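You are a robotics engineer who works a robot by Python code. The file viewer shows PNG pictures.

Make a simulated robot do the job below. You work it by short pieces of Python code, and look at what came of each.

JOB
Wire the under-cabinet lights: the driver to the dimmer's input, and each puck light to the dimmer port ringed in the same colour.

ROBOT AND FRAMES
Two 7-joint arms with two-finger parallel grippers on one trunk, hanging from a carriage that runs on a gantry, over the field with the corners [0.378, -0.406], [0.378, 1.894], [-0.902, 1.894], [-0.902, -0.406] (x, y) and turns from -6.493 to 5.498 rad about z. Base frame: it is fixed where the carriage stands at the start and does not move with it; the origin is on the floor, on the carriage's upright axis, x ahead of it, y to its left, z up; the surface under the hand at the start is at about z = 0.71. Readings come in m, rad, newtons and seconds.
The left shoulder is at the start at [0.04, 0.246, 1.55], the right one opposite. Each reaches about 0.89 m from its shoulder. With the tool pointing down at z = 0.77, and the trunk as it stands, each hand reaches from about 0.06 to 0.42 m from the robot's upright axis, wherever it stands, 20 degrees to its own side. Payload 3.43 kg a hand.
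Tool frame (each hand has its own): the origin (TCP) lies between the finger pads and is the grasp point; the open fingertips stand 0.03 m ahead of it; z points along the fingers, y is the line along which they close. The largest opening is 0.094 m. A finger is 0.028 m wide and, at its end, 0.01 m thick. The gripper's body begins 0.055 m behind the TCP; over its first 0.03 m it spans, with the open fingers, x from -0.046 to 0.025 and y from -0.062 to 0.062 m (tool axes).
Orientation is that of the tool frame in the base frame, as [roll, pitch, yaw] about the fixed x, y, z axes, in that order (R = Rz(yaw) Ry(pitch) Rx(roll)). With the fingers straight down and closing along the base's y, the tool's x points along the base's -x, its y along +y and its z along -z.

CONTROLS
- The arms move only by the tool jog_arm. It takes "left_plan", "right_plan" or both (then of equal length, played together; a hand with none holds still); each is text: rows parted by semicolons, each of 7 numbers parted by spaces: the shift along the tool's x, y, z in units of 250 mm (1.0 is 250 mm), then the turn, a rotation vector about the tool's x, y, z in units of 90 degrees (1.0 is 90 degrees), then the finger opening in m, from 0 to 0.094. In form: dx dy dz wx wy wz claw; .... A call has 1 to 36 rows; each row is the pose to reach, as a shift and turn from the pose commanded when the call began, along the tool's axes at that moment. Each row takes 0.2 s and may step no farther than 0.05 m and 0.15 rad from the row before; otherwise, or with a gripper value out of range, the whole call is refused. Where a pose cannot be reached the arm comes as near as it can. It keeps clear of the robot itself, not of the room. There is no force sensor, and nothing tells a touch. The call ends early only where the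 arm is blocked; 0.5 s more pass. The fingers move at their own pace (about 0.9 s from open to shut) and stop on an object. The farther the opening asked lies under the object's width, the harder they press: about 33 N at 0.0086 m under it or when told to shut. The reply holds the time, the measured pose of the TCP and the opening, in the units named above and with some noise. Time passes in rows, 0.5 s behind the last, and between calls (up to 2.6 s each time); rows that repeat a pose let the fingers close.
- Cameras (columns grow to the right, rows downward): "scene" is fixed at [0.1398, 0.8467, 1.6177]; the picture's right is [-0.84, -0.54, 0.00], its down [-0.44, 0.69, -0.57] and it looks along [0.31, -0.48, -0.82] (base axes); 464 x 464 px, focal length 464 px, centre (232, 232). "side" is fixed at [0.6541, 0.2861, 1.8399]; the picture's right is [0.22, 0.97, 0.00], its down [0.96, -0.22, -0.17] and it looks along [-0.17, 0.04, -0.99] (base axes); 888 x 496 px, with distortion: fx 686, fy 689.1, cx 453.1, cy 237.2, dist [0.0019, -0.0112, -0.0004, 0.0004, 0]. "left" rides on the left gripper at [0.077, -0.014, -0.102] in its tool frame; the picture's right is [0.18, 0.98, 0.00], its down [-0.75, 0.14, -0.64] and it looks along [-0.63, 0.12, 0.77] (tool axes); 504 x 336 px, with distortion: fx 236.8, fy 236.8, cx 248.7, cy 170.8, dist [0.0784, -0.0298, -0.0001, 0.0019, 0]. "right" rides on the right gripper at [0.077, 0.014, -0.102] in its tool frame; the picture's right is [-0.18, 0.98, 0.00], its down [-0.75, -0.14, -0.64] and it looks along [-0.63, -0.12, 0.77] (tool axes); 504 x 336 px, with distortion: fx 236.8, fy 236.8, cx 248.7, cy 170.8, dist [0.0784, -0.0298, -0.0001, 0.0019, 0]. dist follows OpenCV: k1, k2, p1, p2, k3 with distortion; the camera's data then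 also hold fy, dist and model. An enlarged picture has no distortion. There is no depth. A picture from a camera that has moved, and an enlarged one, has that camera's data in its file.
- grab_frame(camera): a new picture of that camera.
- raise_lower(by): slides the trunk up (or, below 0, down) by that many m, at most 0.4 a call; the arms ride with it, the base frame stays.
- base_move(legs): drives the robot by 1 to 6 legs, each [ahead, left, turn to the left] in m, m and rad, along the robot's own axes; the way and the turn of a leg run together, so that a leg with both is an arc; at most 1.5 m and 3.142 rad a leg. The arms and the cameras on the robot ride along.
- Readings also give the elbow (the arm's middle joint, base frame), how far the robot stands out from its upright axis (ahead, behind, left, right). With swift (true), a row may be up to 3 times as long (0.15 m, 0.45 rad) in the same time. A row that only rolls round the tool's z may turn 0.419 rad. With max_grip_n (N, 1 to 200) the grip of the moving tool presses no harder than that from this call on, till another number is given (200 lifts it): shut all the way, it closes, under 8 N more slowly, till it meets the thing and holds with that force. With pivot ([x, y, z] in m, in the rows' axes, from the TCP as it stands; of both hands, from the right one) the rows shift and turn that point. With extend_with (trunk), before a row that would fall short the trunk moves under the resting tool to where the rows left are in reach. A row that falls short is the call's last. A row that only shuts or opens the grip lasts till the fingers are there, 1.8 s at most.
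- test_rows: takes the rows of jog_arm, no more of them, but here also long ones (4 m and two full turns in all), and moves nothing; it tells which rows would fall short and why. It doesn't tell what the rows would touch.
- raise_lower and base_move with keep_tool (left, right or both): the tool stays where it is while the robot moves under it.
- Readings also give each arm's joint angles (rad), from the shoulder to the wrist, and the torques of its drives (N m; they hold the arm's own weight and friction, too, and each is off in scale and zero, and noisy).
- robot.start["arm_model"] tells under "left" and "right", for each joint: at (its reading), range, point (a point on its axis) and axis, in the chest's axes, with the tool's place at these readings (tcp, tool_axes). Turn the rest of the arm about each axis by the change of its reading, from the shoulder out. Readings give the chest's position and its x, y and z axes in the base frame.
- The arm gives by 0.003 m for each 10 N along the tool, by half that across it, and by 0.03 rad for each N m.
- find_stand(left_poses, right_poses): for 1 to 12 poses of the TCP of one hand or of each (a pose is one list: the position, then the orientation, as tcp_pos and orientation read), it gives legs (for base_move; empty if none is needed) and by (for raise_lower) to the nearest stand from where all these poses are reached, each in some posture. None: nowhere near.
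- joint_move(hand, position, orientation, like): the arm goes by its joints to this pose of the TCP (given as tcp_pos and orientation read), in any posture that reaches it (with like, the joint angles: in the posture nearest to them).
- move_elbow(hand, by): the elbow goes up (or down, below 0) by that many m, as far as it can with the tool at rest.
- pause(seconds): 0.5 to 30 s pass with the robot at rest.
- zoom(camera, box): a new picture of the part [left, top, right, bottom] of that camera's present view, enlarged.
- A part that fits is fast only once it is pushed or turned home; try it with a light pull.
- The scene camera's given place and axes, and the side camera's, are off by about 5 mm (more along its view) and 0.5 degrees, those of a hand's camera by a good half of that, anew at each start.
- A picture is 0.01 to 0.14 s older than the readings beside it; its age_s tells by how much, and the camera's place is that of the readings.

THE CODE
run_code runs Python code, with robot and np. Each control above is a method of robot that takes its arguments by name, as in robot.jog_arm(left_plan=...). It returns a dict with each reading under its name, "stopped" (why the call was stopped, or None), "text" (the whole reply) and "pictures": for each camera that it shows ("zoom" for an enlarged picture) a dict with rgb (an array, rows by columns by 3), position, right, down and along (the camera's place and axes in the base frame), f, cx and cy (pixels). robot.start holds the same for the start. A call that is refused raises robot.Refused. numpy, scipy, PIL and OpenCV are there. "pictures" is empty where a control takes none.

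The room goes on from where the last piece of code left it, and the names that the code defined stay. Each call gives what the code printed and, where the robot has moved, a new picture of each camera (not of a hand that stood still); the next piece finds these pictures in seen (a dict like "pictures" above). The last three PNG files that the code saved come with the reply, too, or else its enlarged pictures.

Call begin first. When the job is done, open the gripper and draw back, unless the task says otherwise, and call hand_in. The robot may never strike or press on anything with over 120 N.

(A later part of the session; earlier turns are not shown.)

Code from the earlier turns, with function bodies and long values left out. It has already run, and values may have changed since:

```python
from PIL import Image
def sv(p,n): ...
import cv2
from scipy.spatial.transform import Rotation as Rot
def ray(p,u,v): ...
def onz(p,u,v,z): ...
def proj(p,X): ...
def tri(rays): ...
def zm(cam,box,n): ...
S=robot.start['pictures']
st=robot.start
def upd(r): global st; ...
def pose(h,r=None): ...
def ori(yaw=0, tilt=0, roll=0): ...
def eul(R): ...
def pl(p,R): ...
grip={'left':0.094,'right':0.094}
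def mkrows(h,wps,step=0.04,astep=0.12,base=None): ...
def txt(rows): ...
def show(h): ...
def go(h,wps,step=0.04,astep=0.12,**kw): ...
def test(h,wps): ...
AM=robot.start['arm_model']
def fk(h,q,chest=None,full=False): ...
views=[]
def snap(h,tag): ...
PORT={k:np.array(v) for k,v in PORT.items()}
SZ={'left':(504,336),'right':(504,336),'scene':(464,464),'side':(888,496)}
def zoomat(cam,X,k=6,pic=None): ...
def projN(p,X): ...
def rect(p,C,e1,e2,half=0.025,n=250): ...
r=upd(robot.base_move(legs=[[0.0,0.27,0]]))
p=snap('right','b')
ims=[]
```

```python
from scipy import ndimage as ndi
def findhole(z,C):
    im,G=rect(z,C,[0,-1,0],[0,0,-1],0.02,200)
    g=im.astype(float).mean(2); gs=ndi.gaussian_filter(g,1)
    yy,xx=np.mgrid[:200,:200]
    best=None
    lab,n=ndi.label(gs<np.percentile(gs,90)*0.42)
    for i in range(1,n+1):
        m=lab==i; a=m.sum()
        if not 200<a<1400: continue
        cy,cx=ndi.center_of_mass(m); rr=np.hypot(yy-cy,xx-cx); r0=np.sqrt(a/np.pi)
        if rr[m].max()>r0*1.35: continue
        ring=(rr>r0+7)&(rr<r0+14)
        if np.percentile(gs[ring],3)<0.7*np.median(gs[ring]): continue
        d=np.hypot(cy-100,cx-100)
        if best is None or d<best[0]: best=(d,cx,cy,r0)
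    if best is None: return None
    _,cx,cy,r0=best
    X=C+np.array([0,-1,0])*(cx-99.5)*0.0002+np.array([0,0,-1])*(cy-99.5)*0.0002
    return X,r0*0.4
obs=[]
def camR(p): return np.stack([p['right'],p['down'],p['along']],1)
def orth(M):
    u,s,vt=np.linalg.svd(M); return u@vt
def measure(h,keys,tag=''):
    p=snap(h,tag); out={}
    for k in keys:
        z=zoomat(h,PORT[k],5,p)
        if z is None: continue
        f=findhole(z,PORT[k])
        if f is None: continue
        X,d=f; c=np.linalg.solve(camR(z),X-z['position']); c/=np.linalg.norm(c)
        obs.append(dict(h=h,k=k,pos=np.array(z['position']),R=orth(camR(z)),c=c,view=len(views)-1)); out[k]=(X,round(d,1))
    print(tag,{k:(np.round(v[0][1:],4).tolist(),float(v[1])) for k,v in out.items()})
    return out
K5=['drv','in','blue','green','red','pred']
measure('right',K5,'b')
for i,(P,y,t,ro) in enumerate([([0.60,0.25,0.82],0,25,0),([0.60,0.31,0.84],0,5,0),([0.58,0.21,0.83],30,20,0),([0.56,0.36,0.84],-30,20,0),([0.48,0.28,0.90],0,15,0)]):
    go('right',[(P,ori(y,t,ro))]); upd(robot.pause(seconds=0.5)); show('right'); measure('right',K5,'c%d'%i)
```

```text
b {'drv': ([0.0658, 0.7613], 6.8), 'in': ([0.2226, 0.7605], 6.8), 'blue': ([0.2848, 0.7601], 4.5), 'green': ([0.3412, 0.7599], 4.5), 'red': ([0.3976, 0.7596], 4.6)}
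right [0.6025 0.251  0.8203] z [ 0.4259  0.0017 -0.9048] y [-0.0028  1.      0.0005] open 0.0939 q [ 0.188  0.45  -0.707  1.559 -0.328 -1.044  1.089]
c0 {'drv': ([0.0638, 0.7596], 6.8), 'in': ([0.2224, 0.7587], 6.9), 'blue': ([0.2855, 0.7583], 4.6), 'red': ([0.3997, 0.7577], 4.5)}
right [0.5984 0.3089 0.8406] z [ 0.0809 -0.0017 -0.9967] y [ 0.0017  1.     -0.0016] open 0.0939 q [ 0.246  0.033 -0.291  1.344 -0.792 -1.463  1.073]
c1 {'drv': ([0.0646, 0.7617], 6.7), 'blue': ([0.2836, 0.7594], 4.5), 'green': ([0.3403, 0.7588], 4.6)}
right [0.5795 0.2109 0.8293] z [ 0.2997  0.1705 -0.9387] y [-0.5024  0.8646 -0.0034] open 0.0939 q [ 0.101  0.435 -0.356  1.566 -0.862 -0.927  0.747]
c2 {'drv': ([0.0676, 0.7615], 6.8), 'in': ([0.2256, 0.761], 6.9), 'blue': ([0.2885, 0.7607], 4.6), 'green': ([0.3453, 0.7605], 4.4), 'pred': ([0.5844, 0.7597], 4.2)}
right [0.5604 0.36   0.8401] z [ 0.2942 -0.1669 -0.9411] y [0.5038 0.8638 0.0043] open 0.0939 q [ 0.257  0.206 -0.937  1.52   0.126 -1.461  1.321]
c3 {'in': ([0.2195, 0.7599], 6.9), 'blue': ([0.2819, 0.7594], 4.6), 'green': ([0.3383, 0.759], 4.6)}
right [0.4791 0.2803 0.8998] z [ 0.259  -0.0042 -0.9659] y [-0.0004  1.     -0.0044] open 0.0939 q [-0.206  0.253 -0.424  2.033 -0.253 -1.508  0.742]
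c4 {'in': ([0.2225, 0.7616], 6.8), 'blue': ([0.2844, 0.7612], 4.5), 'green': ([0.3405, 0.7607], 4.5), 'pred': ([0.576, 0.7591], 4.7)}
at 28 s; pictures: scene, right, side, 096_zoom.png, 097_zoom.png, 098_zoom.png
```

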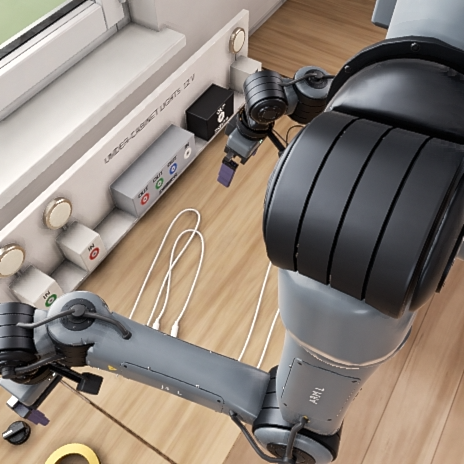

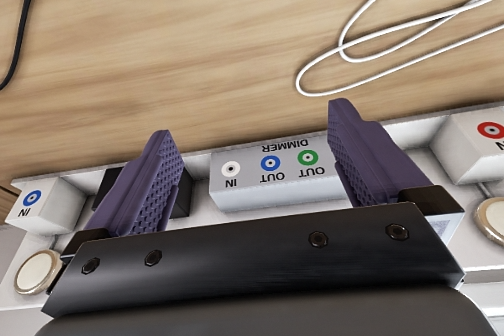

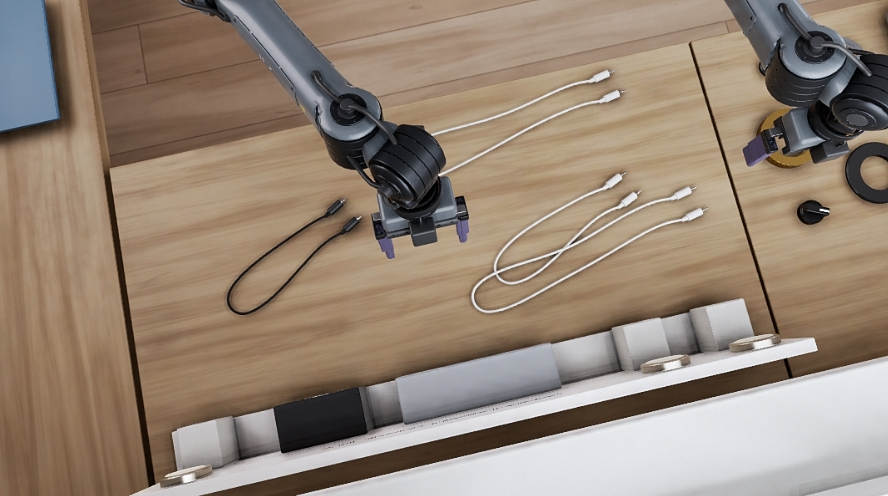

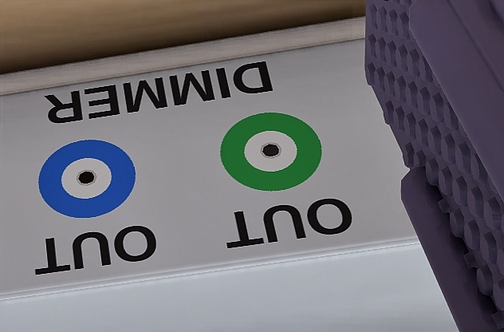

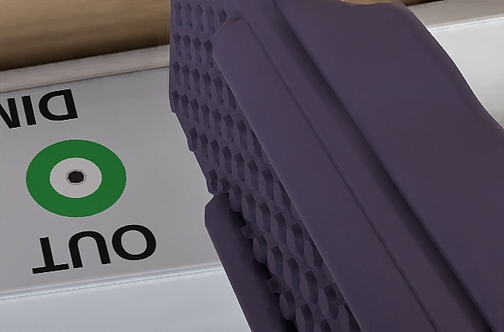

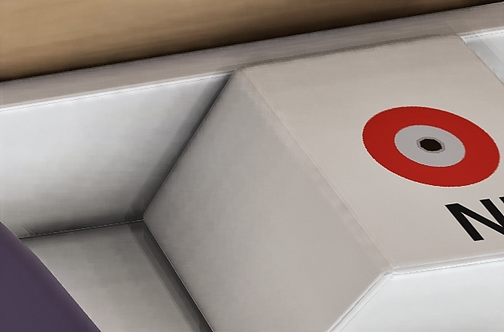

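```python
from scipy.optimize import least_squares
CAL={'right':np.zeros(6),'left':np.zeros(6)}
def bundle(verbose=True):
    keys=sorted({o['k'] for o in obs}); hs=['right','left']
    def unpack(x): return {h:x[6*i:6*i+6] for i,h in enumerate(hs)},{k:x[12+3*i:15+3*i] for i,k in enumerate(keys)}
    def res(x):
        cal,P=unpack(x); out=[]
        for o in obs:
            c=cal[o['h']]; pos=o['pos']+o['R']@c[:3]; R=o['R']@Rot.from_rotvec(c[3:]).as_matrix()
            v=R.T@(P[o['k']]-pos); out+=list(np.cross(v,o['c'])/0.0001)
        for h in hs: out+=list(cal[h][:3]/0.004)+list(cal[h][3:]/0.006)
        for k in keys: out+=list((P[k]-PORT[k])/0.05)
        return np.array(out)
    x0=np.concatenate([CAL['right'],CAL['left']]+[PORT[k] for k in keys])
    s=least_squares(res,x0,x_scale=0.001); cal,P=unpack(s.x)
    cov=np.linalg.inv(s.jac.T@s.jac); sd=np.sqrt(np.diag(cov))
    e=np.linalg.norm(s.fun[:3*len(obs)].reshape(-1,3),axis=1)*0.1
    if verbose:
        print('res mm rms',np.sqrt((e**2).mean()),'max',e.max())
        for i,h in enumerate(hs): print(h,cal[h]*1000,'sd',sd[6*i:6*i+6]*1000)
        for i,k in enumerate(keys): print(k,P[k],'sd',sd[12+3*i:15+3*i]*1000)
    return cal,P,e
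cal,P,e=bundle(); print(e)
for v in views:
    p,R=v['tcp']; print(v['tag'],R.T@(v['pic']['position']-p),Rot.from_matrix(R.T@orth(camR(v['pic']))).as_rotvec())
```

```text
res mm rms 0.49590734291284644 max 0.7754382550234619
right [ 1.7763  0.3695  4.5919 10.9184  1.6543 12.0547] sd [0.201  0.4024 0.2795 0.466  0.5003 1.3338]
left [-0. -0.  0.  0. -0. -0.] sd [4. 4. 4. 6. 6. 6.]
blue [0.6648 0.2874 0.7611] sd [0.1255 0.1501 0.4773]
drv [0.6655 0.0734 0.7588] sd [0.2467 0.2923 0.2999]
green [0.6644 0.342  0.7621] sd [0.1343 0.148  0.5329]
in [0.6652 0.2268 0.7603] sd [0.1389 0.166  0.4397]
pred [0.6639 0.57   0.764 ] sd [0.31   0.3559 0.7743]
red [0.6691 0.399  0.7593] sd [0.6752 0.4103 0.643 ]
[0.3158 0.3987 0.3683 0.2821 0.3895 0.5812 0.6639 0.7754 0.3896 0.2196
 0.3326 0.517  0.553  0.7278 0.7728 0.4706 0.2774 0.5754 0.5676 0.4642
 0.5857 0.3775 0.3953 0.2774]
a [ 0.0795  0.0135 -0.103 ] [-0.505  -0.6096  1.6763]
b [ 0.0773  0.0142 -0.1005] [-0.5073 -0.6079  1.6767]
b [ 0.0773  0.0142 -0.1005] [-0.5073 -0.6079  1.6767]
c0 [ 0.0804  0.0139 -0.1006] [-0.5064 -0.6068  1.6769]
c1 [ 0.0773  0.0146 -0.1003] [-0.5053 -0.6093  1.6751]
c2 [ 0.0772  0.015  -0.1013] [-0.5086 -0.609   1.6777]
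c3 [ 0.0784  0.0141 -0.1009] [-0.5058 -0.6077  1.6744]
c4 [ 0.0773  0.0134 -0.1019] [-0.5049 -0.6089  1.6759]
at 28 s; pictures: none, as the robot has not moved
```

```python
CAL['right']=np.array([0.0015,0.0,0.004,0.009,0.0015,0.005])
for k in P: PORT[k]=P[k]
PORT['red']=np.array([0.6645,0.3975,0.761])
def corr(p,h):
    c=CAL[h]; R=orth(camR(p)); q=dict(p); q['position']=np.array(p['position'])+R@c[:3]
    R2=R@Rot.from_rotvec(c[3:]).as_matrix(); q['right'],q['down'],q['along']=R2.T; return q
def grid(im,C,half,names=None,step=0.01,axes=None):
    return im
def topview(h,C,half=0.04,k=3.0,n=400):
    z=zoomat(h,C,k)
    if z is None: return None,None
    im,G=rect(corr(z,h) if h in CAL else z,np.array(C,float),[0,-1,0],[-1,0,0],half,n)
    return im,z
KC=np.array([0.385,0.165,0.726]); KV=[]
for Pp,y in [([0.36,0.15,0.86],0),([0.39,0.14,0.85],60),([0.41,0.13,0.85],120)]:
    go('right',[(Pp,ori(y))]); upd(robot.pause(seconds=0.5)); show('right')
    KV.append(topview('right',KC,0.045,2.2))
Image.fromarray(np.hstack([a for a,b in KV])).save('a.png')
```

```text
right [0.362  0.1503 0.8609] z [-0.001  -0.0016 -1.    ] y [-0.0036  1.     -0.0016] open 0.0939 q [-0.539 -0.145  0.243  2.126 -0.517 -1.571  0.23 ]
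right [0.3901 0.1378 0.8497] z [-0.0019 -0.0001 -1.    ] y [-0.8637  0.504   0.0016] open 0.0939 q [-0.38  -0.185  0.389  2.005 -0.911 -1.593 -0.56 ]
right [0.4097 0.131  0.8496] z [ 0.0014  0.0008 -1.    ] y [-0.8639 -0.5036 -0.0016] open 0.0939 q [-0.253 -0.23   0.508  1.934 -1.183 -1.648 -1.464]
at 36 s; pictures: scene, right, side, a.png
```

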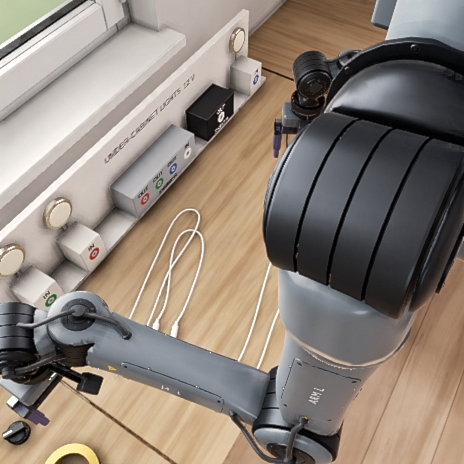

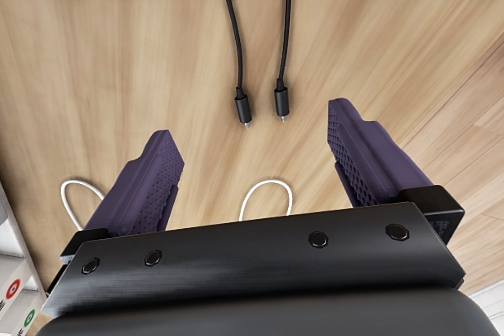

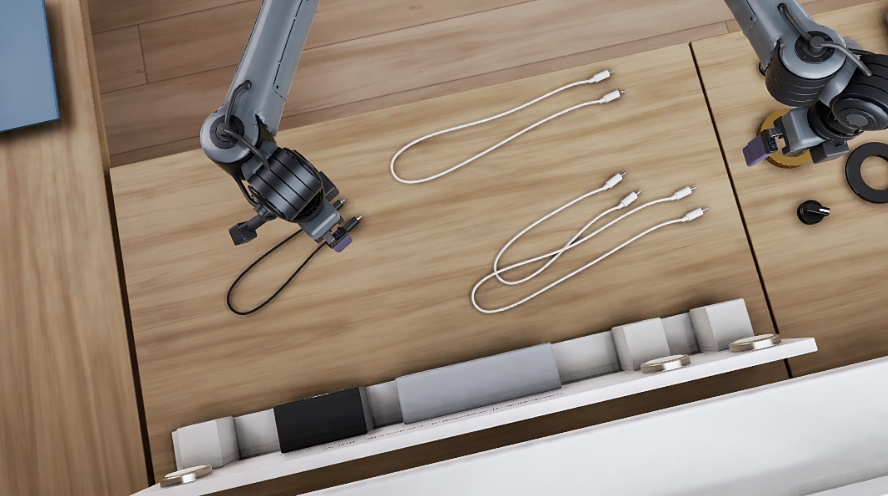

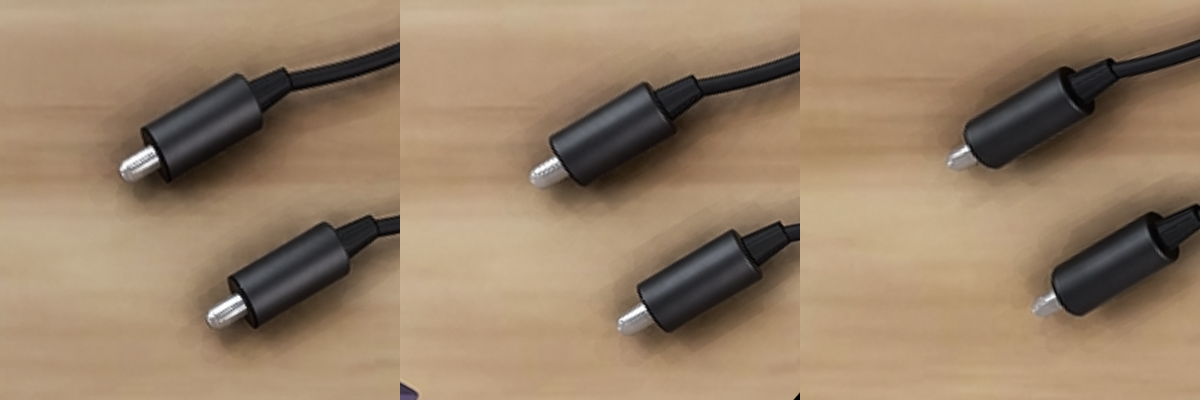

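```python
def tv2w(C,u,v,half,n=400):
    s=2*half/n; return np.array(C)+np.array([0,-1,0])*(u-(n-1)/2)*s+np.array([-1,0,0])*(v-(n-1)/2)*s
def raysto(z,h,X):
    o=corr(z,h)['position'] if h in CAL else z['position']; d=X-o; return o,d/np.linalg.norm(d)
for name,pts in [('K2',[(202,126),(213,133),(229,118)]),('K1',[(289,274),(299,281),(314,264)])]:
    print(name,*tri([raysto(z,'right',tv2w(KC,*q,0.045)) for (im,z),q in zip(KV,pts)]))
    print(name,'uncorr',*tri([ray(z,*proj(corr(z,'right'),tv2w(KC,*q,0.045))) for (im,z),q in zip(KV,pts)]))
go('right',[([0.41,0.13,0.85],ori(120),0.035)]*3)
z=zm('right',[160,70,340,190],'a.png')
z=zoomat('scene',pose('right')[0],6); sv(z,'b.png')
```

```text
K2 [0.4028 0.1635 0.7195] [0.0019742545296226864, 0.001349215554038366, 0.0020468415818276397]
K2 uncorr [0.4042 0.1626 0.722 ] [0.00043624145315283337, 0.0007793788999166995, 0.00042068571540087473]
K1 [0.3688 0.1435 0.7195] [0.001848932285219273, 0.001540594008870749, 0.0018298472394212607]
K1 uncorr [0.3699 0.1424 0.7217] [0.0005330006558742139, 0.0009294794439931553, 0.000525199104985067]
at 37 s; pictures: scene, right, side, a.png, b.png
```

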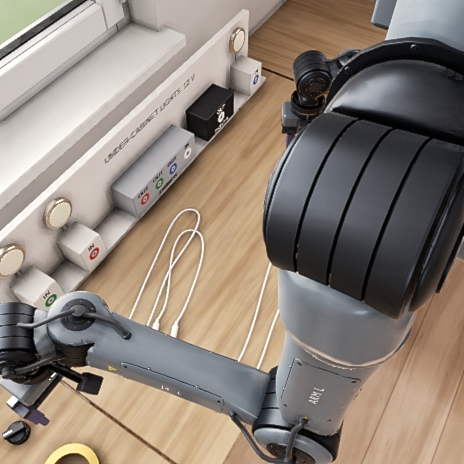

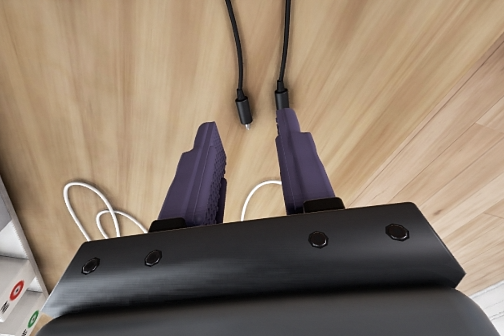

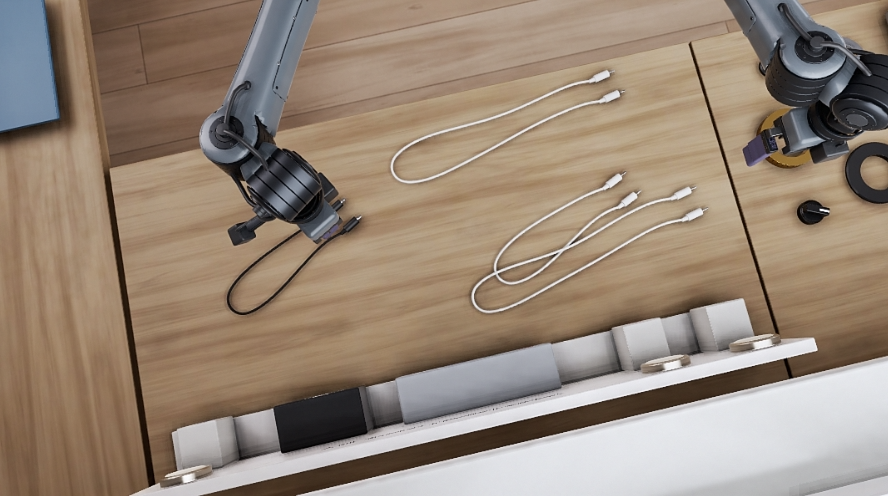

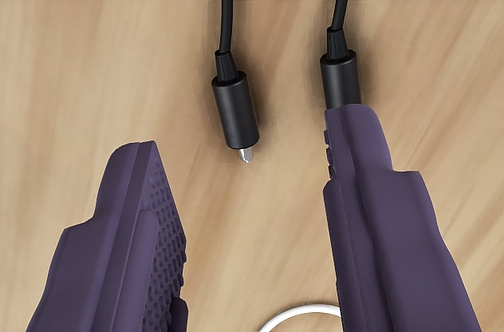

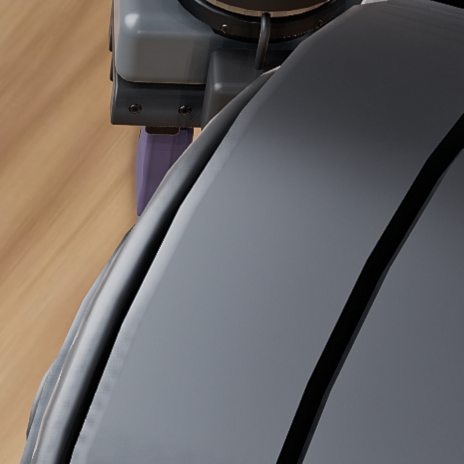

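```python
for v in views:
    p,R=v['tcp']; pf,Rf=fk(v['h'],v['q'],v['chest']); cp=v['pic']['position']; cR=orth(camR(v['pic']))
    print(v['tag'],'cam-fk',Rf.T@(cp-pf),Rot.from_matrix(Rf.T@cR).as_rotvec(),'tcp-fk',(p-pf)*1000,Rot.from_matrix(Rf.T@R).as_rotvec()*1000)
def addobs(z,h,k,X,view):
    q=corr(z,h); c=np.linalg.solve(camR(q),X-q['position']); c/=np.linalg.norm(c)
    obs.append(dict(h=h,k=k,pos=np.array(z['position']),R=orth(camR(z)),c=c,view=view))
for name,pts in [('K2',[(202,126),(213,133),(229,118)]),('K1',[(289,274),(299,281),(314,264)])]:
    for j,((im,z),q) in enumerate(zip(KV,pts)): addobs(z,'right',name,tv2w(KC,*q,0.045),1000+j)
PORT['K2']=np.array([0.404,0.1626,0.722]);PORT['K1']=np.array([0.37,0.1424,0.722])
def bundle(sp=0.0005,sr=0.001,verbose=True):
    keys=sorted({o['k'] for o in obs}); hs=['right','left']; vs=sorted({o['view'] for o in obs}); nk=12+3*len(keys)
    ki=np.array([keys.index(o['k']) for o in obs]); vi=np.array([vs.index(o['view']) for o in obs]); hi=np.array([hs.index(o['h']) for o in obs])
    pos=np.array([o['pos'] for o in obs]); RR=np.array([o['R'] for o in obs]); cc=np.array([o['c'] for o in obs])
    sg=np.array([0.0001 if not o['k'][0].isupper() else 0.0003 for o in obs]); P0=np.array([PORT[k] for k in keys])
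    def res(x):
        cal=x[:12].reshape(2,6); P=x[12:nk].reshape(-1,3); V=x[nk:].reshape(-1,6)
        c=cal[hi]; v=V[vi]
        p=pos+np.einsum('nij,nj->ni',RR,c[:,:3])+v[:,:3]; R=RR@Rot.from_rotvec(c[:,3:]+v[:,3:]).as_matrix()
        w=np.einsum('nji,nj->ni',R,P[ki]-p)
        return np.concatenate([(np.cross(w,cc)/sg[:,None]).ravel(),(cal/np.array([.003]*3+[.005]*3)).ravel(),((P-P0)/0.05).ravel(),(V/np.array([sp]*3+[sr]*3)).ravel()])
    x0=np.concatenate([np.zeros(12),P0.ravel(),np.zeros(6*len(vs))])
    s=least_squares(res,x0,x_scale=0.001); x=s.x
    sd=np.sqrt(np.diag(np.linalg.inv(s.jac.T@s.jac)))
    e=np.linalg.norm(s.fun[:3*len(obs)].reshape(-1,3),axis=1)*sg*1000
    cal={h:x[6*i:6*i+6] for i,h in enumerate(hs)}; P={k:x[12+3*i:15+3*i] for i,k in enumerate(keys)}; V=x[nk:].reshape(-1,6)
    if verbose:
        print('cost',2*s.cost,'n',2*len(obs),'res mm rms',np.sqrt((e**2).mean()),'max',e.max(),'view rms',np.sqrt((V**2).mean(0))*1000)
        for i,h in enumerate(hs): print(h,cal[h]*1000,'sd',sd[6*i:6*i+6]*1000)
        for i,k in enumerate(keys): print(k,P[k],'sd',sd[12+3*i:15+3*i]*1000)
    return cal,P,e
cal,P,e=bundle(); print(e)
```

```text
a cam-fk [ 0.0788  0.0135 -0.1011] [-0.5042 -0.6093  1.6775] tcp-fk [ 1.3932 -0.0646 -1.5817] [-0.1771  0.7725  1.0336]
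b cam-fk [ 0.0771  0.0149 -0.1005] [-0.5084 -0.6087  1.6775] tcp-fk [0.2368 0.7536 0.1923] [-0.4136 -1.0492  0.8736]
b cam-fk [ 0.0771  0.0149 -0.1005] [-0.5084 -0.6087  1.6775] tcp-fk [0.2368 0.7536 0.1923] [-0.4136 -1.0492  0.8736]
c0 cam-fk [ 0.0779  0.0142 -0.0993] [-0.5047 -0.6098  1.6756] tcp-fk [ 2.8194  0.0853 -0.0283] [ 3.1482 -0.5858 -0.0424]
c1 cam-fk [ 0.0768  0.0154 -0.101 ] [-0.5069 -0.61    1.6751] tcp-fk [0.5694 0.8105 0.8342] [-0.5253 -1.4696  0.0227]
c2 cam-fk [ 0.0764  0.015  -0.1009] [-0.5076 -0.6086  1.6759] tcp-fk [ 0.7047  0.4523 -0.1669] [ 1.0156  0.7718 -1.6524]
c3 cam-fk [ 0.0783  0.0151 -0.1003] [-0.5051 -0.609   1.6762] tcp-fk [ 0.6482  0.5783 -0.4848] [ 0.4814 -0.2276  2.0865]
c4 cam-fk [ 0.0769  0.0143 -0.1015] [-0.5076 -0.6105  1.6738] tcp-fk [0.7695 1.0207 0.0537] [ 0.1579 -2.8197 -1.6096]
cost 18.49100831345341 n 60 res mm rms 0.06598374352589347 max 0.19012495598407744 view rms [0.2972 0.274  0.3905 0.4322 0.3086 0.2126]
right [-0.4637 -1.1824  2.4497  4.8242  1.5026  0.8605] sd [0.8267 1.5174 1.4541 1.8164 2.5215 3.7548]
left [-0.  0.  0. -0. -0. -0.] sd [3. 3. 3. 5. 5. 5.]
K1 [0.3698 0.1424 0.7176] sd [0.5352 0.5074 3.5726]
K2 [0.4042 0.1626 0.7178] sd [0.5343 0.5279 3.5746]
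blue [0.6645 0.285  0.7605] sd [0.7026 0.5202 1.7416]
drv [0.6663 0.0692 0.7602] sd [1.1613 1.1251 1.7035]
green [0.6642 0.3401 0.7605] sd [0.725  0.5752 1.7892]
in [0.6649 0.224  0.7605] sd [0.7573 0.5652 1.7188]
pred [0.6634 0.5711 0.7599] sd [1.3145 1.3986 2.2044]
red [0.6646 0.3955 0.7599] sd [1.3599 0.9456 2.0435]
[0.0238 0.018  0.0136 0.0109 0.0076 0.0105 0.0291 0.0312 0.0076 0.0041
 0.0184 0.0046 0.0125 0.0109 0.0364 0.0143 0.0061 0.0188 0.0201 0.0137
 0.0273 0.027  0.0302 0.0061 0.0943 0.0505 0.1381 0.1477 0.1901 0.1824]
at 37 s; pictures: none, as the robot has not moved
```

```python
CAL['right']=cal['right'].copy()
for k in P: PORT[k]=P[k].copy()
def hd(y): return np.array([np.cos(np.radians(y)),np.sin(np.radians(y)),0])
G=PORT['K2']-0.006*hd(119.7)
go('right',[([G[0],G[1],0.80],ori(119.7),0.032),([G[0],G[1],0.765],ori(119.7),0.032,0.015)]); upd(robot.pause(seconds=0.5)); show('right'); print(st['right_joint torques'])
im,z=topview('right',PORT['K2'],0.03,3); Image.fromarray(im).save('a.png'); sv(z,'b.png')
```

```text
right [0.406  0.1582 0.7659] z [ 0.0019 -0.0001 -1.    ] y [-0.8684 -0.4958 -0.0016] open 0.032 q [-0.316  0.234 -0.026  1.7   -0.827 -1.278 -1.183]
[5.11, 1.94, 3.42, 9.49, -0.16, -0.03, 0.09]
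at 39 s; pictures: scene, right, side, a.png, b.png
```

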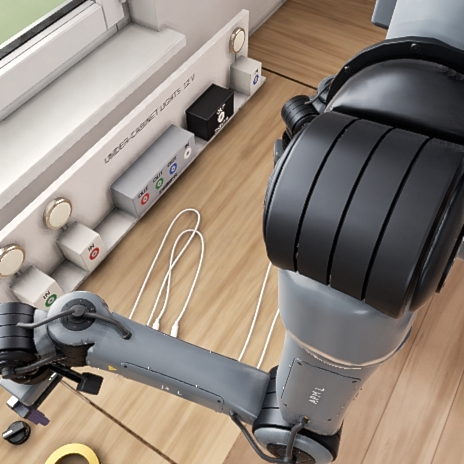

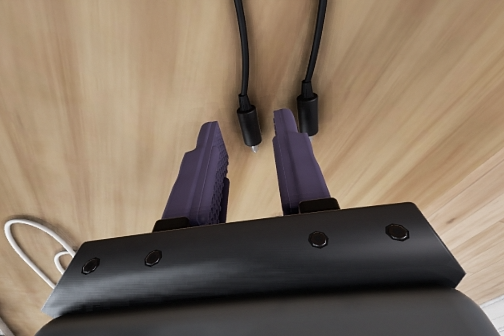

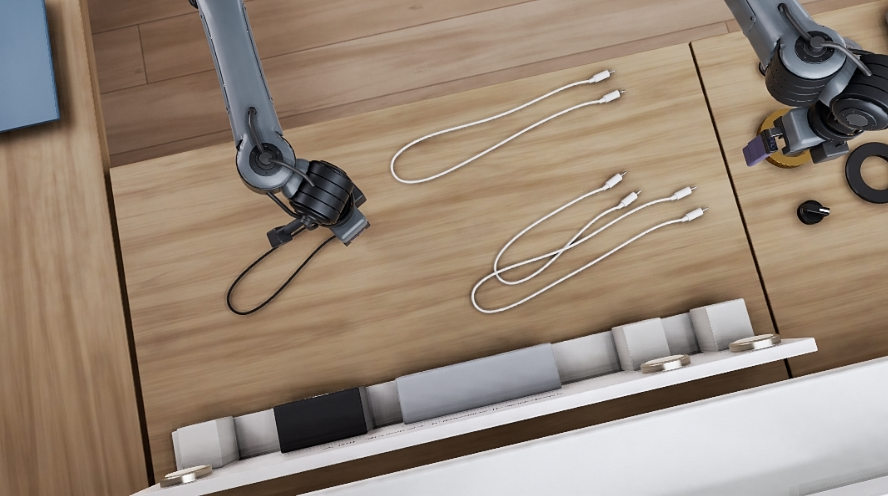

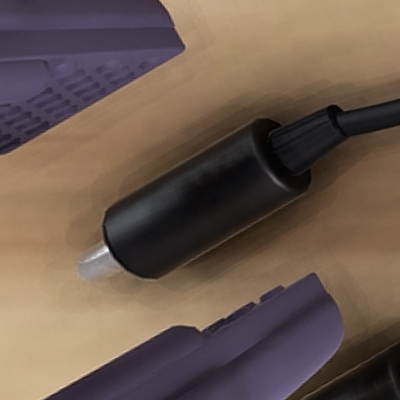

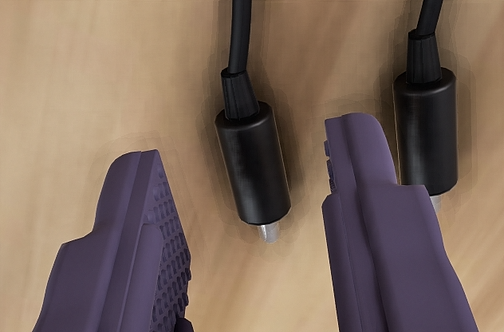

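```python
def mountR(h):
    s=1 if h=='right' else -1
    return None
MR={'right':Rot.from_rotvec([-0.5065,-0.609,1.676]).as_matrix()}
MP={'right':np.array([0.0775,0.0143,-0.1015]),'left':np.array([0.0775,-0.0143,-0.1015])}
Rl=pose('left',robot.start)[1].T@orth(camR(S['left'])); print(Rl, MR['right'])
F=np.diag([1.,-1,1]); MR['left']=F@MR['right']@np.diag([-1.,1,1]); print(MR['left'])
def toolcam(z,h):
    # the picture with its camera placed in the tool frame
    q=dict(z); q['position']=MP[h]; q['right'],q['down'],q['along']=MR[h].T; return corr(q,h)
def toolfrom(z,h):
    R=orth(camR(z))@MR[h].T; return np.array(z['position'])-R@MP[h],R
q=toolcam(z,'right')
for (u,v),y in [((158,150),-0.016),((325,119),0.016)]:
    print(onz(q,u,v,0.03),onz(q,u,v,0.027))
def rel(h,d,n=1,g=None,w=(0,0,0),hold=0,**kw):
    # shift d given in base axes, from the commanded pose
    R=pose(h)[1]; g=grip[h] if g is None else g
    dt=R.T@np.array(d,float)/0.25; wt=R.T@np.radians(np.array(w,float))/(np.pi/2)
    rows=[list(dt*i/n)+list(wt*i/n)+[g] for i in range(1,n+1)]; rows+=[rows[-1]]*hold
    r=upd(robot.jog_arm(**{h+'_plan':txt(rows)},**kw)); grip[h]=g; return r
rel('right',[0,0,-0.016],3); print(pose('right')[0],st['right_joint torques'])
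for i in range(3):
    rel('right',[0,0,-0.002],1,hold=1); print(pose('right')[0],st['right_joint torques'])
im,z=topview('right',PORT['K2'],0.03,3); Image.fromarray(im).save('a.png'); sv(z,'b.png')
```

```text
[[ 0.1836 -0.754  -0.6307]
 [ 0.983   0.14    0.1187]
 [-0.0012 -0.6417  0.7669]] [[-0.1837 -0.7533 -0.6315]
 [ 0.983  -0.1411 -0.1176]
 [-0.0005 -0.6423  0.7664]]
[[ 0.1837 -0.7533 -0.6315]
 [ 0.983   0.1411  0.1176]
 [ 0.0005 -0.6423  0.7664]]
[ 0.0133 -0.017   0.03  ] [ 0.0148 -0.0162  0.027 ]
[0.0138 0.0168 0.03  ] [0.0152 0.0168 0.027 ]
[0.4045 0.1585 0.7488] [6.22, 2.52, 3.53, 9.2, -0.04, 0.13, 0.09]
[0.4052 0.158  0.7477] [6.16, 2.46, 3.44, 9.38, -0.04, 0.02, 0.08]
[0.4054 0.1582 0.7448] [5.96, 2.63, 3.77, 9.2, -0.15, 0.07, 0.09]
[0.4066 0.1577 0.7425] [6.03, 2.91, 3.59, 9.16, -0.06, 0.1, 0.11]
at 42 s; pictures: scene, right, side, a.png, b.png
```

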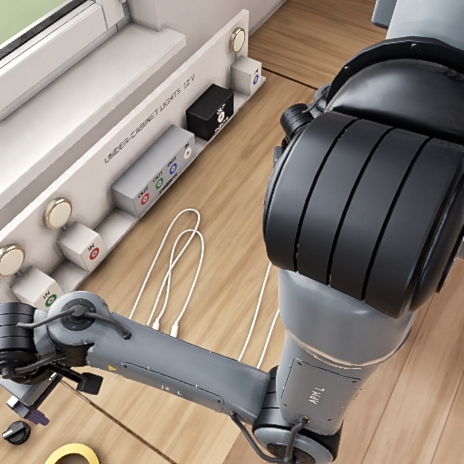

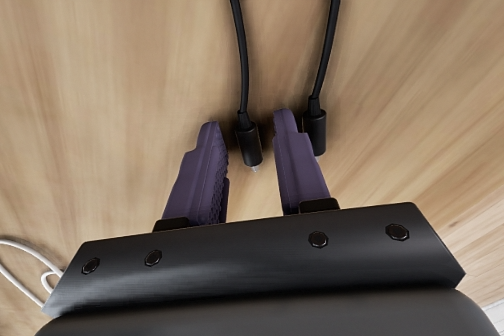

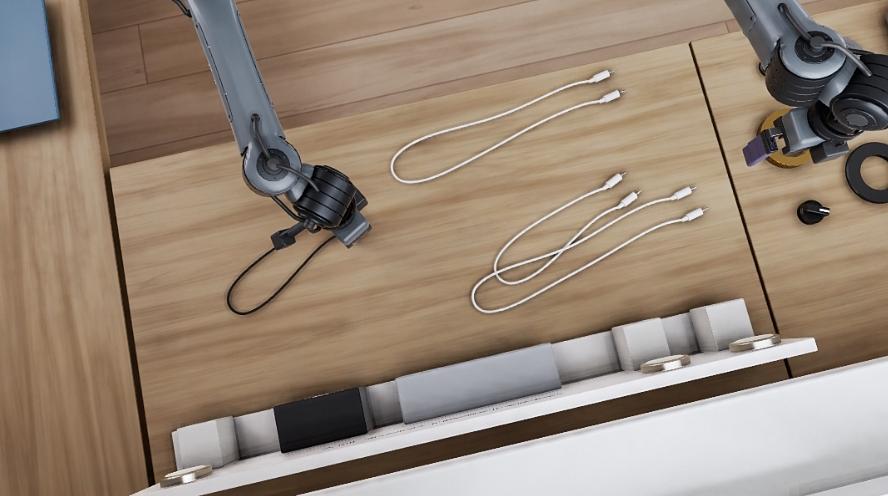

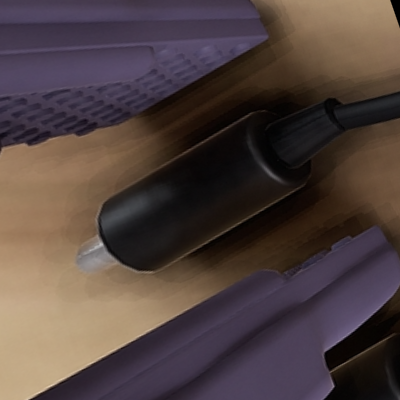

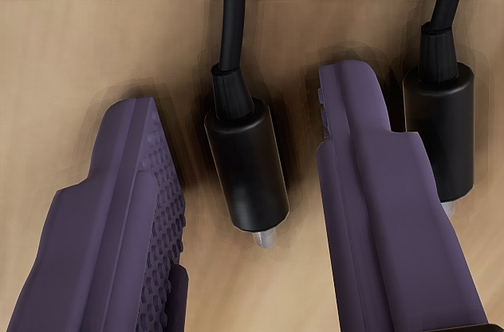

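```python
def jac(h):
    q=np.array(st[h+'_joint angles']); P0,R_=fk(h,q); J=np.zeros((6,7))
    for i in range(7):
        d=np.zeros(7); d[i]=1e-5; P1,R1=fk(h,q+d); J[:3,i]=(P1-P0)/1e-5; J[3:,i]=Rot.from_matrix(R1@R_.T).as_rotvec()/1e-5
    return J
def force(h,t0):
    # rough force of the surroundings on the hand, from the change of torques
    J=jac(h)[:3]; dt=np.array(st[h+'_joint torques'])-t0
    w=np.array([1,1,1,1,2,2,2.])
    return -np.linalg.lstsq(J.T*w[:,None],dt*w,rcond=None)[0]
t0=np.array(st['right_joint torques'])
for i in range(5):
    rel('right',[0,0,-0.001],1,hold=1); f=force('right',t0); print(pose('right')[0],st['right_joint torques'],f)
    if f[2]>3: break
```

```text
[0.4056 0.1589 0.7428] [6.41, 2.8, 3.7, 9.19, -0.03, 0.07, 0.07] [-0.4367  0.0112  0.0254]
[0.4057 0.1583 0.742 ] [6.39, 2.56, 3.71, 9.25, -0.06, 0.08, 0.09] [-0.3505 -0.24   -0.1743]
[0.4054 0.1592 0.7411] [6.27, 2.67, 3.81, 9.21, -0.09, 0.07, 0.07] [-0.1739 -0.0715 -0.2615]
[0.4055 0.1592 0.7407] [6.4, 2.16, 3.81, 8.19, 0.09, -0.08, 0.07] [-1.3844 -0.102   3.4924]
at 44 s; pictures: scene, right, side
```

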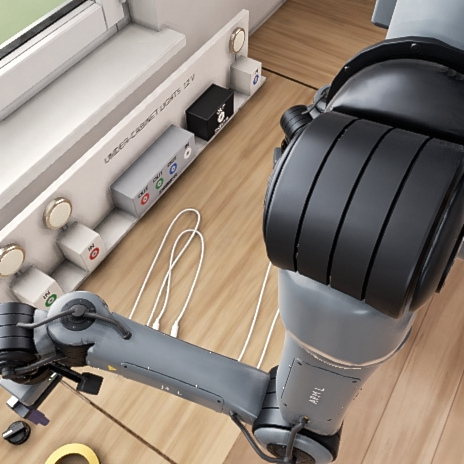

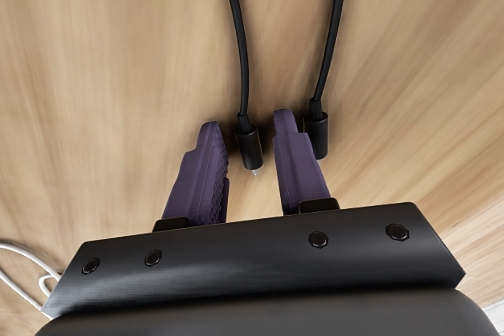

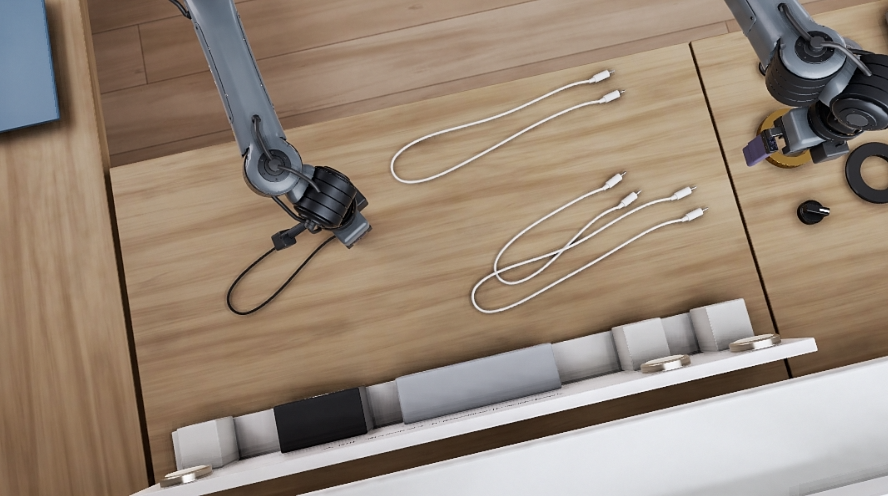

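```python
from PIL import ImageDraw
rel('right',[0,0,0.002],1,hold=1); print(pose('right')[0],force('right',t0))
def toolview(h,zt=0.0245,half=0.035,n=560,name='a.png',k=3):
    pic=robot.grab_frame(camera=h)['pictures'][h]; p,R=toolfrom(pic,h)
    z=zoomat(h,p+R@np.array([-0.008,0,zt]),k,pic); q=toolcam(z,h)
    C=np.array([-0.005,0,zt]); im,G=rect(q,C,[0,-1,0],[1,0,0],half,n)
    I=Image.fromarray(im); D=ImageDraw.Draw(I); s=n/(2*half)
    for x in np.arange(-0.035,0.03,0.005):
        v=(x-C[0])*s+(n-1)/2; D.line([(n/2-4,v),(n/2+4,v)],fill=(0,255,0)); D.line([(0,v),(14,v)],fill=(0,255,0)); D.text((16,v-5),'%d'%round(x*1000),fill=(0,255,0))
    D.line([(n/2-0.5,0),(n/2-0.5,n)],fill=(255,0,0))
    if name: I.save(name)
    return I,z
I,z=toolview('right')
```

```text
[0.4068 0.1584 0.7414] [ 1.4187 -0.7971 -2.006 ]
at 44 s; pictures: scene, side, a.png
```

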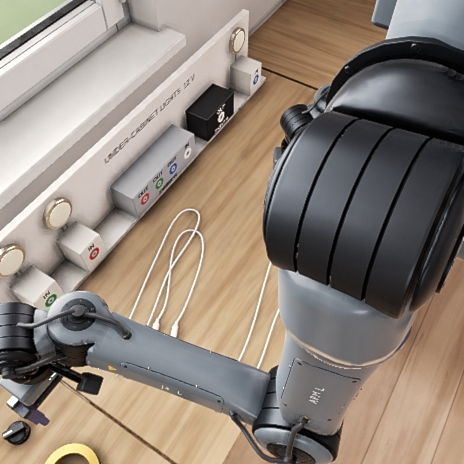

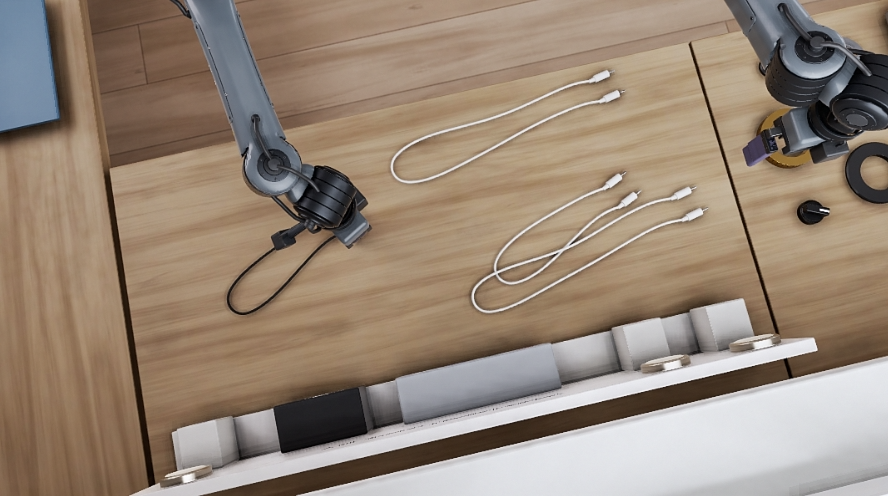

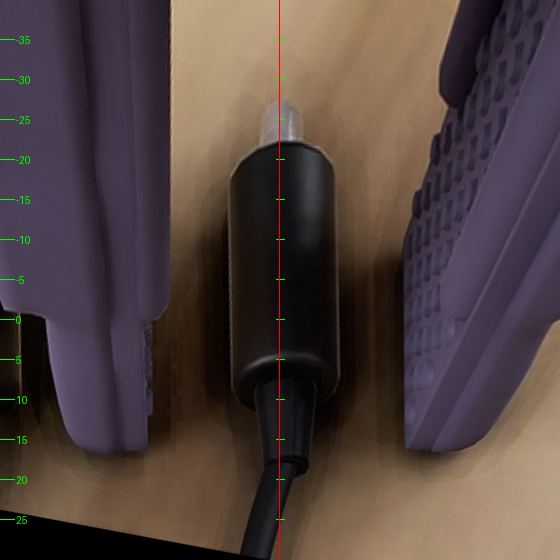

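```python
rel('right',-0.002*hd(119.7),1,hold=1)
rel('right',[0,0,0],1,g=0.0,hold=3); show('right')
I1,z=toolview('right',name=None)
rel('right',[0,0,0.05],4); show('right')
I2,z=toolview('right',name=None)
Image.fromarray(np.hstack([I1,I2])).save('a.png')
```

```text
right [0.407  0.1568 0.7427] z [ 0.0019 -0.0001 -1.    ] y [-0.8684 -0.4958 -0.0016] open 0.0123 q [-0.288  0.293 -0.113  1.616 -0.73  -1.197 -1.196]
right [0.4069 0.1548 0.7923] z [ 0.0014  0.0008 -1.    ] y [-0.8694 -0.4941 -0.0016] open 0.0123 q [-0.323  0.141  0.096  1.772 -0.984 -1.372 -1.161]
at 48 s; pictures: scene, right, side, a.png
```

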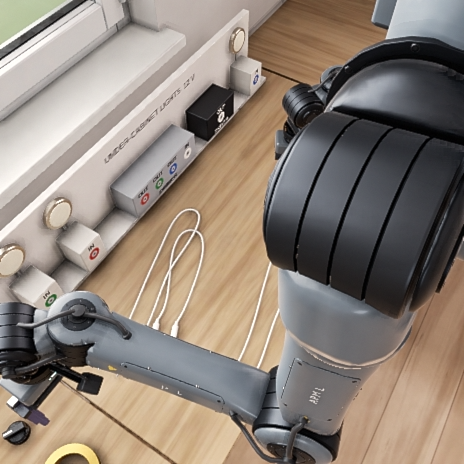

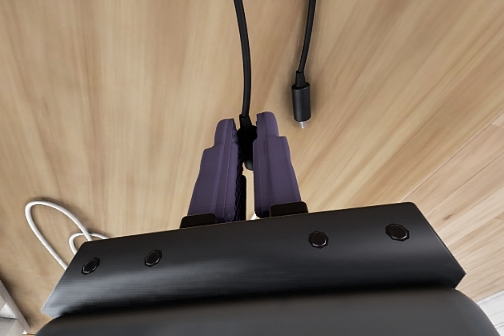

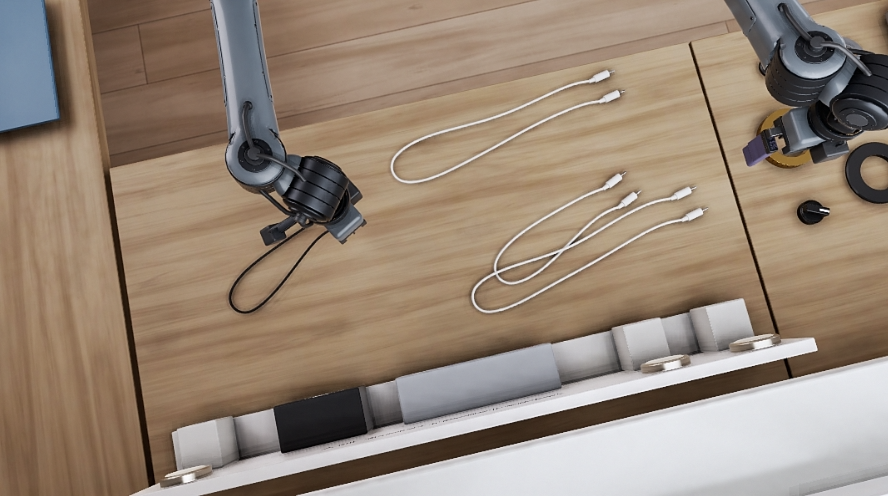

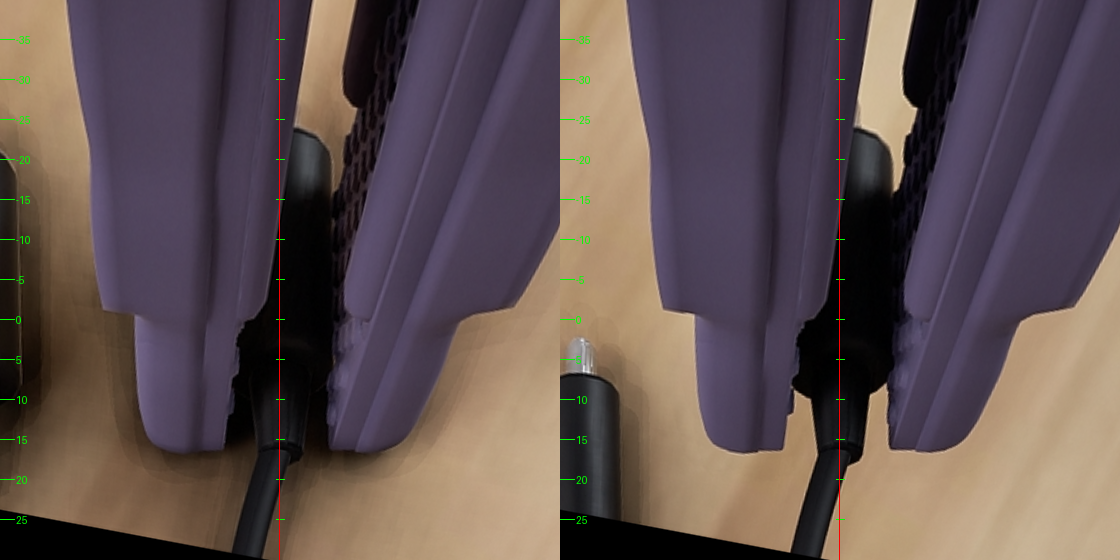

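```python
go('right',[([0.48,0.14,0.81],ori(75)),([0.55,0.09,0.81],ori(25)),([0.585,0.069,0.81],ori(0))],step=0.025); show('right')
r=upd(robot.base_move(legs=[[0.04,-0.2,0]],keep_tool='right')); show('right'); show('left'); print(st['robot x, y, heading'],st['chest position'])
```

```text
right [0.5854 0.0717 0.8088] z [-0.005   0.0006 -1.    ] y [-0.0036  1.      0.0006] open 0.0123 q [ 0.138  0.038  0.229  1.358 -0.072 -1.506 -0.164]
right [0.5874 0.0707 0.809 ] z [-0.005  -0.0016 -1.    ] y [-0.0036  1.     -0.0016] open 0.0123 q [ 0.028 -0.014 -0.278  1.487  0.122 -1.524  0.152]
left [0.5094 0.617  0.9001] z [ 0.     -0.0006 -1.    ] y [-0.0004  1.     -0.0006] open 0.0942 q [-0.152  0.089  0.25   1.888  0.574 -1.798 -0.798]
[0.1622, 0.2151, -0.001] [0.1601, 0.214, 1.386]
at 57 s; pictures: scene, right, left, side
```

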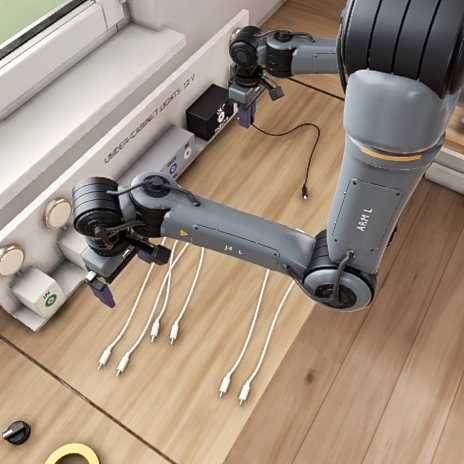

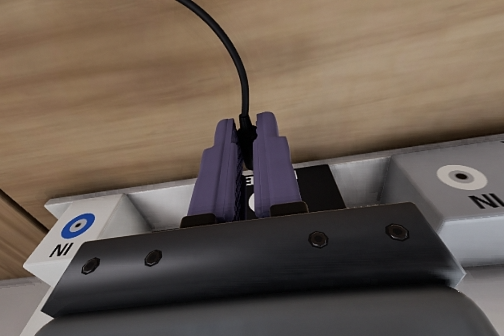

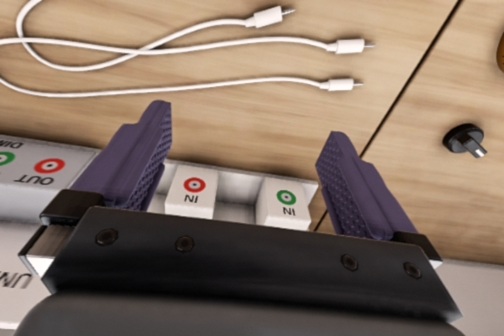

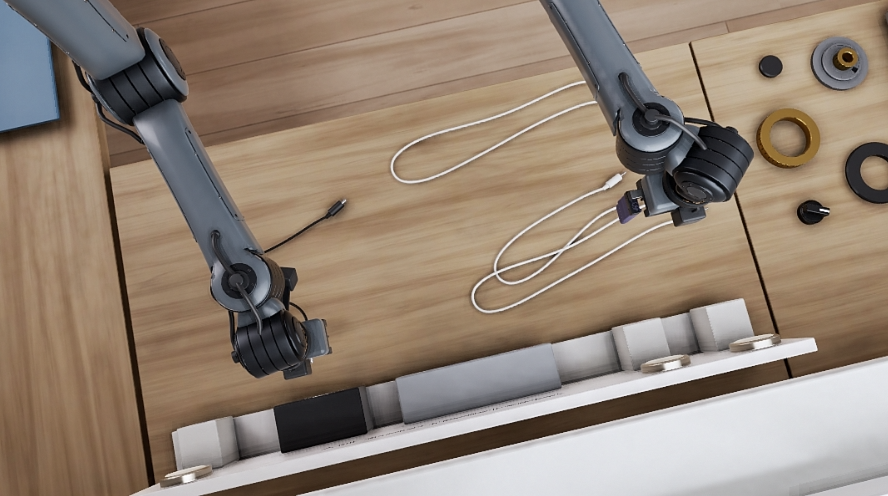

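```python
PORT['pgreen']=np.array([0.663,0.68,0.7605]); PORT['pblue']=np.array([0.667,-0.115,0.7605])
KA=['pblue','drv','in','blue','green','red','pred','pgreen']
measure('right',['pblue','in'],'r1')
measure('left',KA,'l0')
for i,(Pp,y,t) in enumerate([([0.58,0.60,0.84],0,20),([0.57,0.46,0.85],25,35),([0.56,0.40,0.85],-30,40)]):
    go('left',[(Pp,ori(y,t))]); upd(robot.pause(seconds=0.5)); show('left'); measure('left',KA,'l%d'%(i+1))
test('left',[([0.57,0.23,0.84],ori(-60,50),0.0)])
```

```text
r1 {'pblue': ([-0.1114, 0.7633], 4.6), 'in': ([0.2236, 0.7631], 6.7)}
l0 {'red': ([0.3946, 0.7655], 4.2), 'pred': ([0.5704, 0.7675], 4.3), 'pgreen': ([0.6986, 0.7684], 3.8)}
left [0.5793 0.5964 0.8399] z [ 0.3391 -0.0014 -0.9407] y [-0.0001  1.     -0.0015] open 0.0942 q [-0.066 -0.171  0.586  1.714 -0.319 -1.264 -0.298]
l1 {'red': ([0.3934, 0.7645], 4.4), 'pred': ([0.5699, 0.7661], 4.4)}
left [0.5726 0.4625 0.8506] z [ 0.5209  0.2462 -0.8173] y [-0.4225  0.9063  0.0038] open 0.0942 q [-0.307 -0.134 -0.148  1.819  0.691 -0.822 -0.192]
l2 {'green': ([0.338, 0.763], 4.5), 'red': ([0.3937, 0.7629], 4.4), 'pred': ([0.569, 0.7644], 4.4)}
left [0.5582 0.4001 0.8495] z [ 0.5599 -0.3247 -0.7623] y [ 0.5012  0.8653 -0.0005] open 0.0942 q [-0.374  0.091  0.052  1.85  -0.585 -0.735  0.054]
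l3 {'drv': ([0.0641, 0.7638], 6.6), 'blue': ([0.285, 0.7658], 4.3), 'green': ([0.3406, 0.7662], 4.3), 'red': ([0.3956, 0.7662], 4.3)}
every row is in reach
at 64 s; pictures: scene, left, side, 178_zoom.png, 179_zoom.png, 180_zoom.png
```

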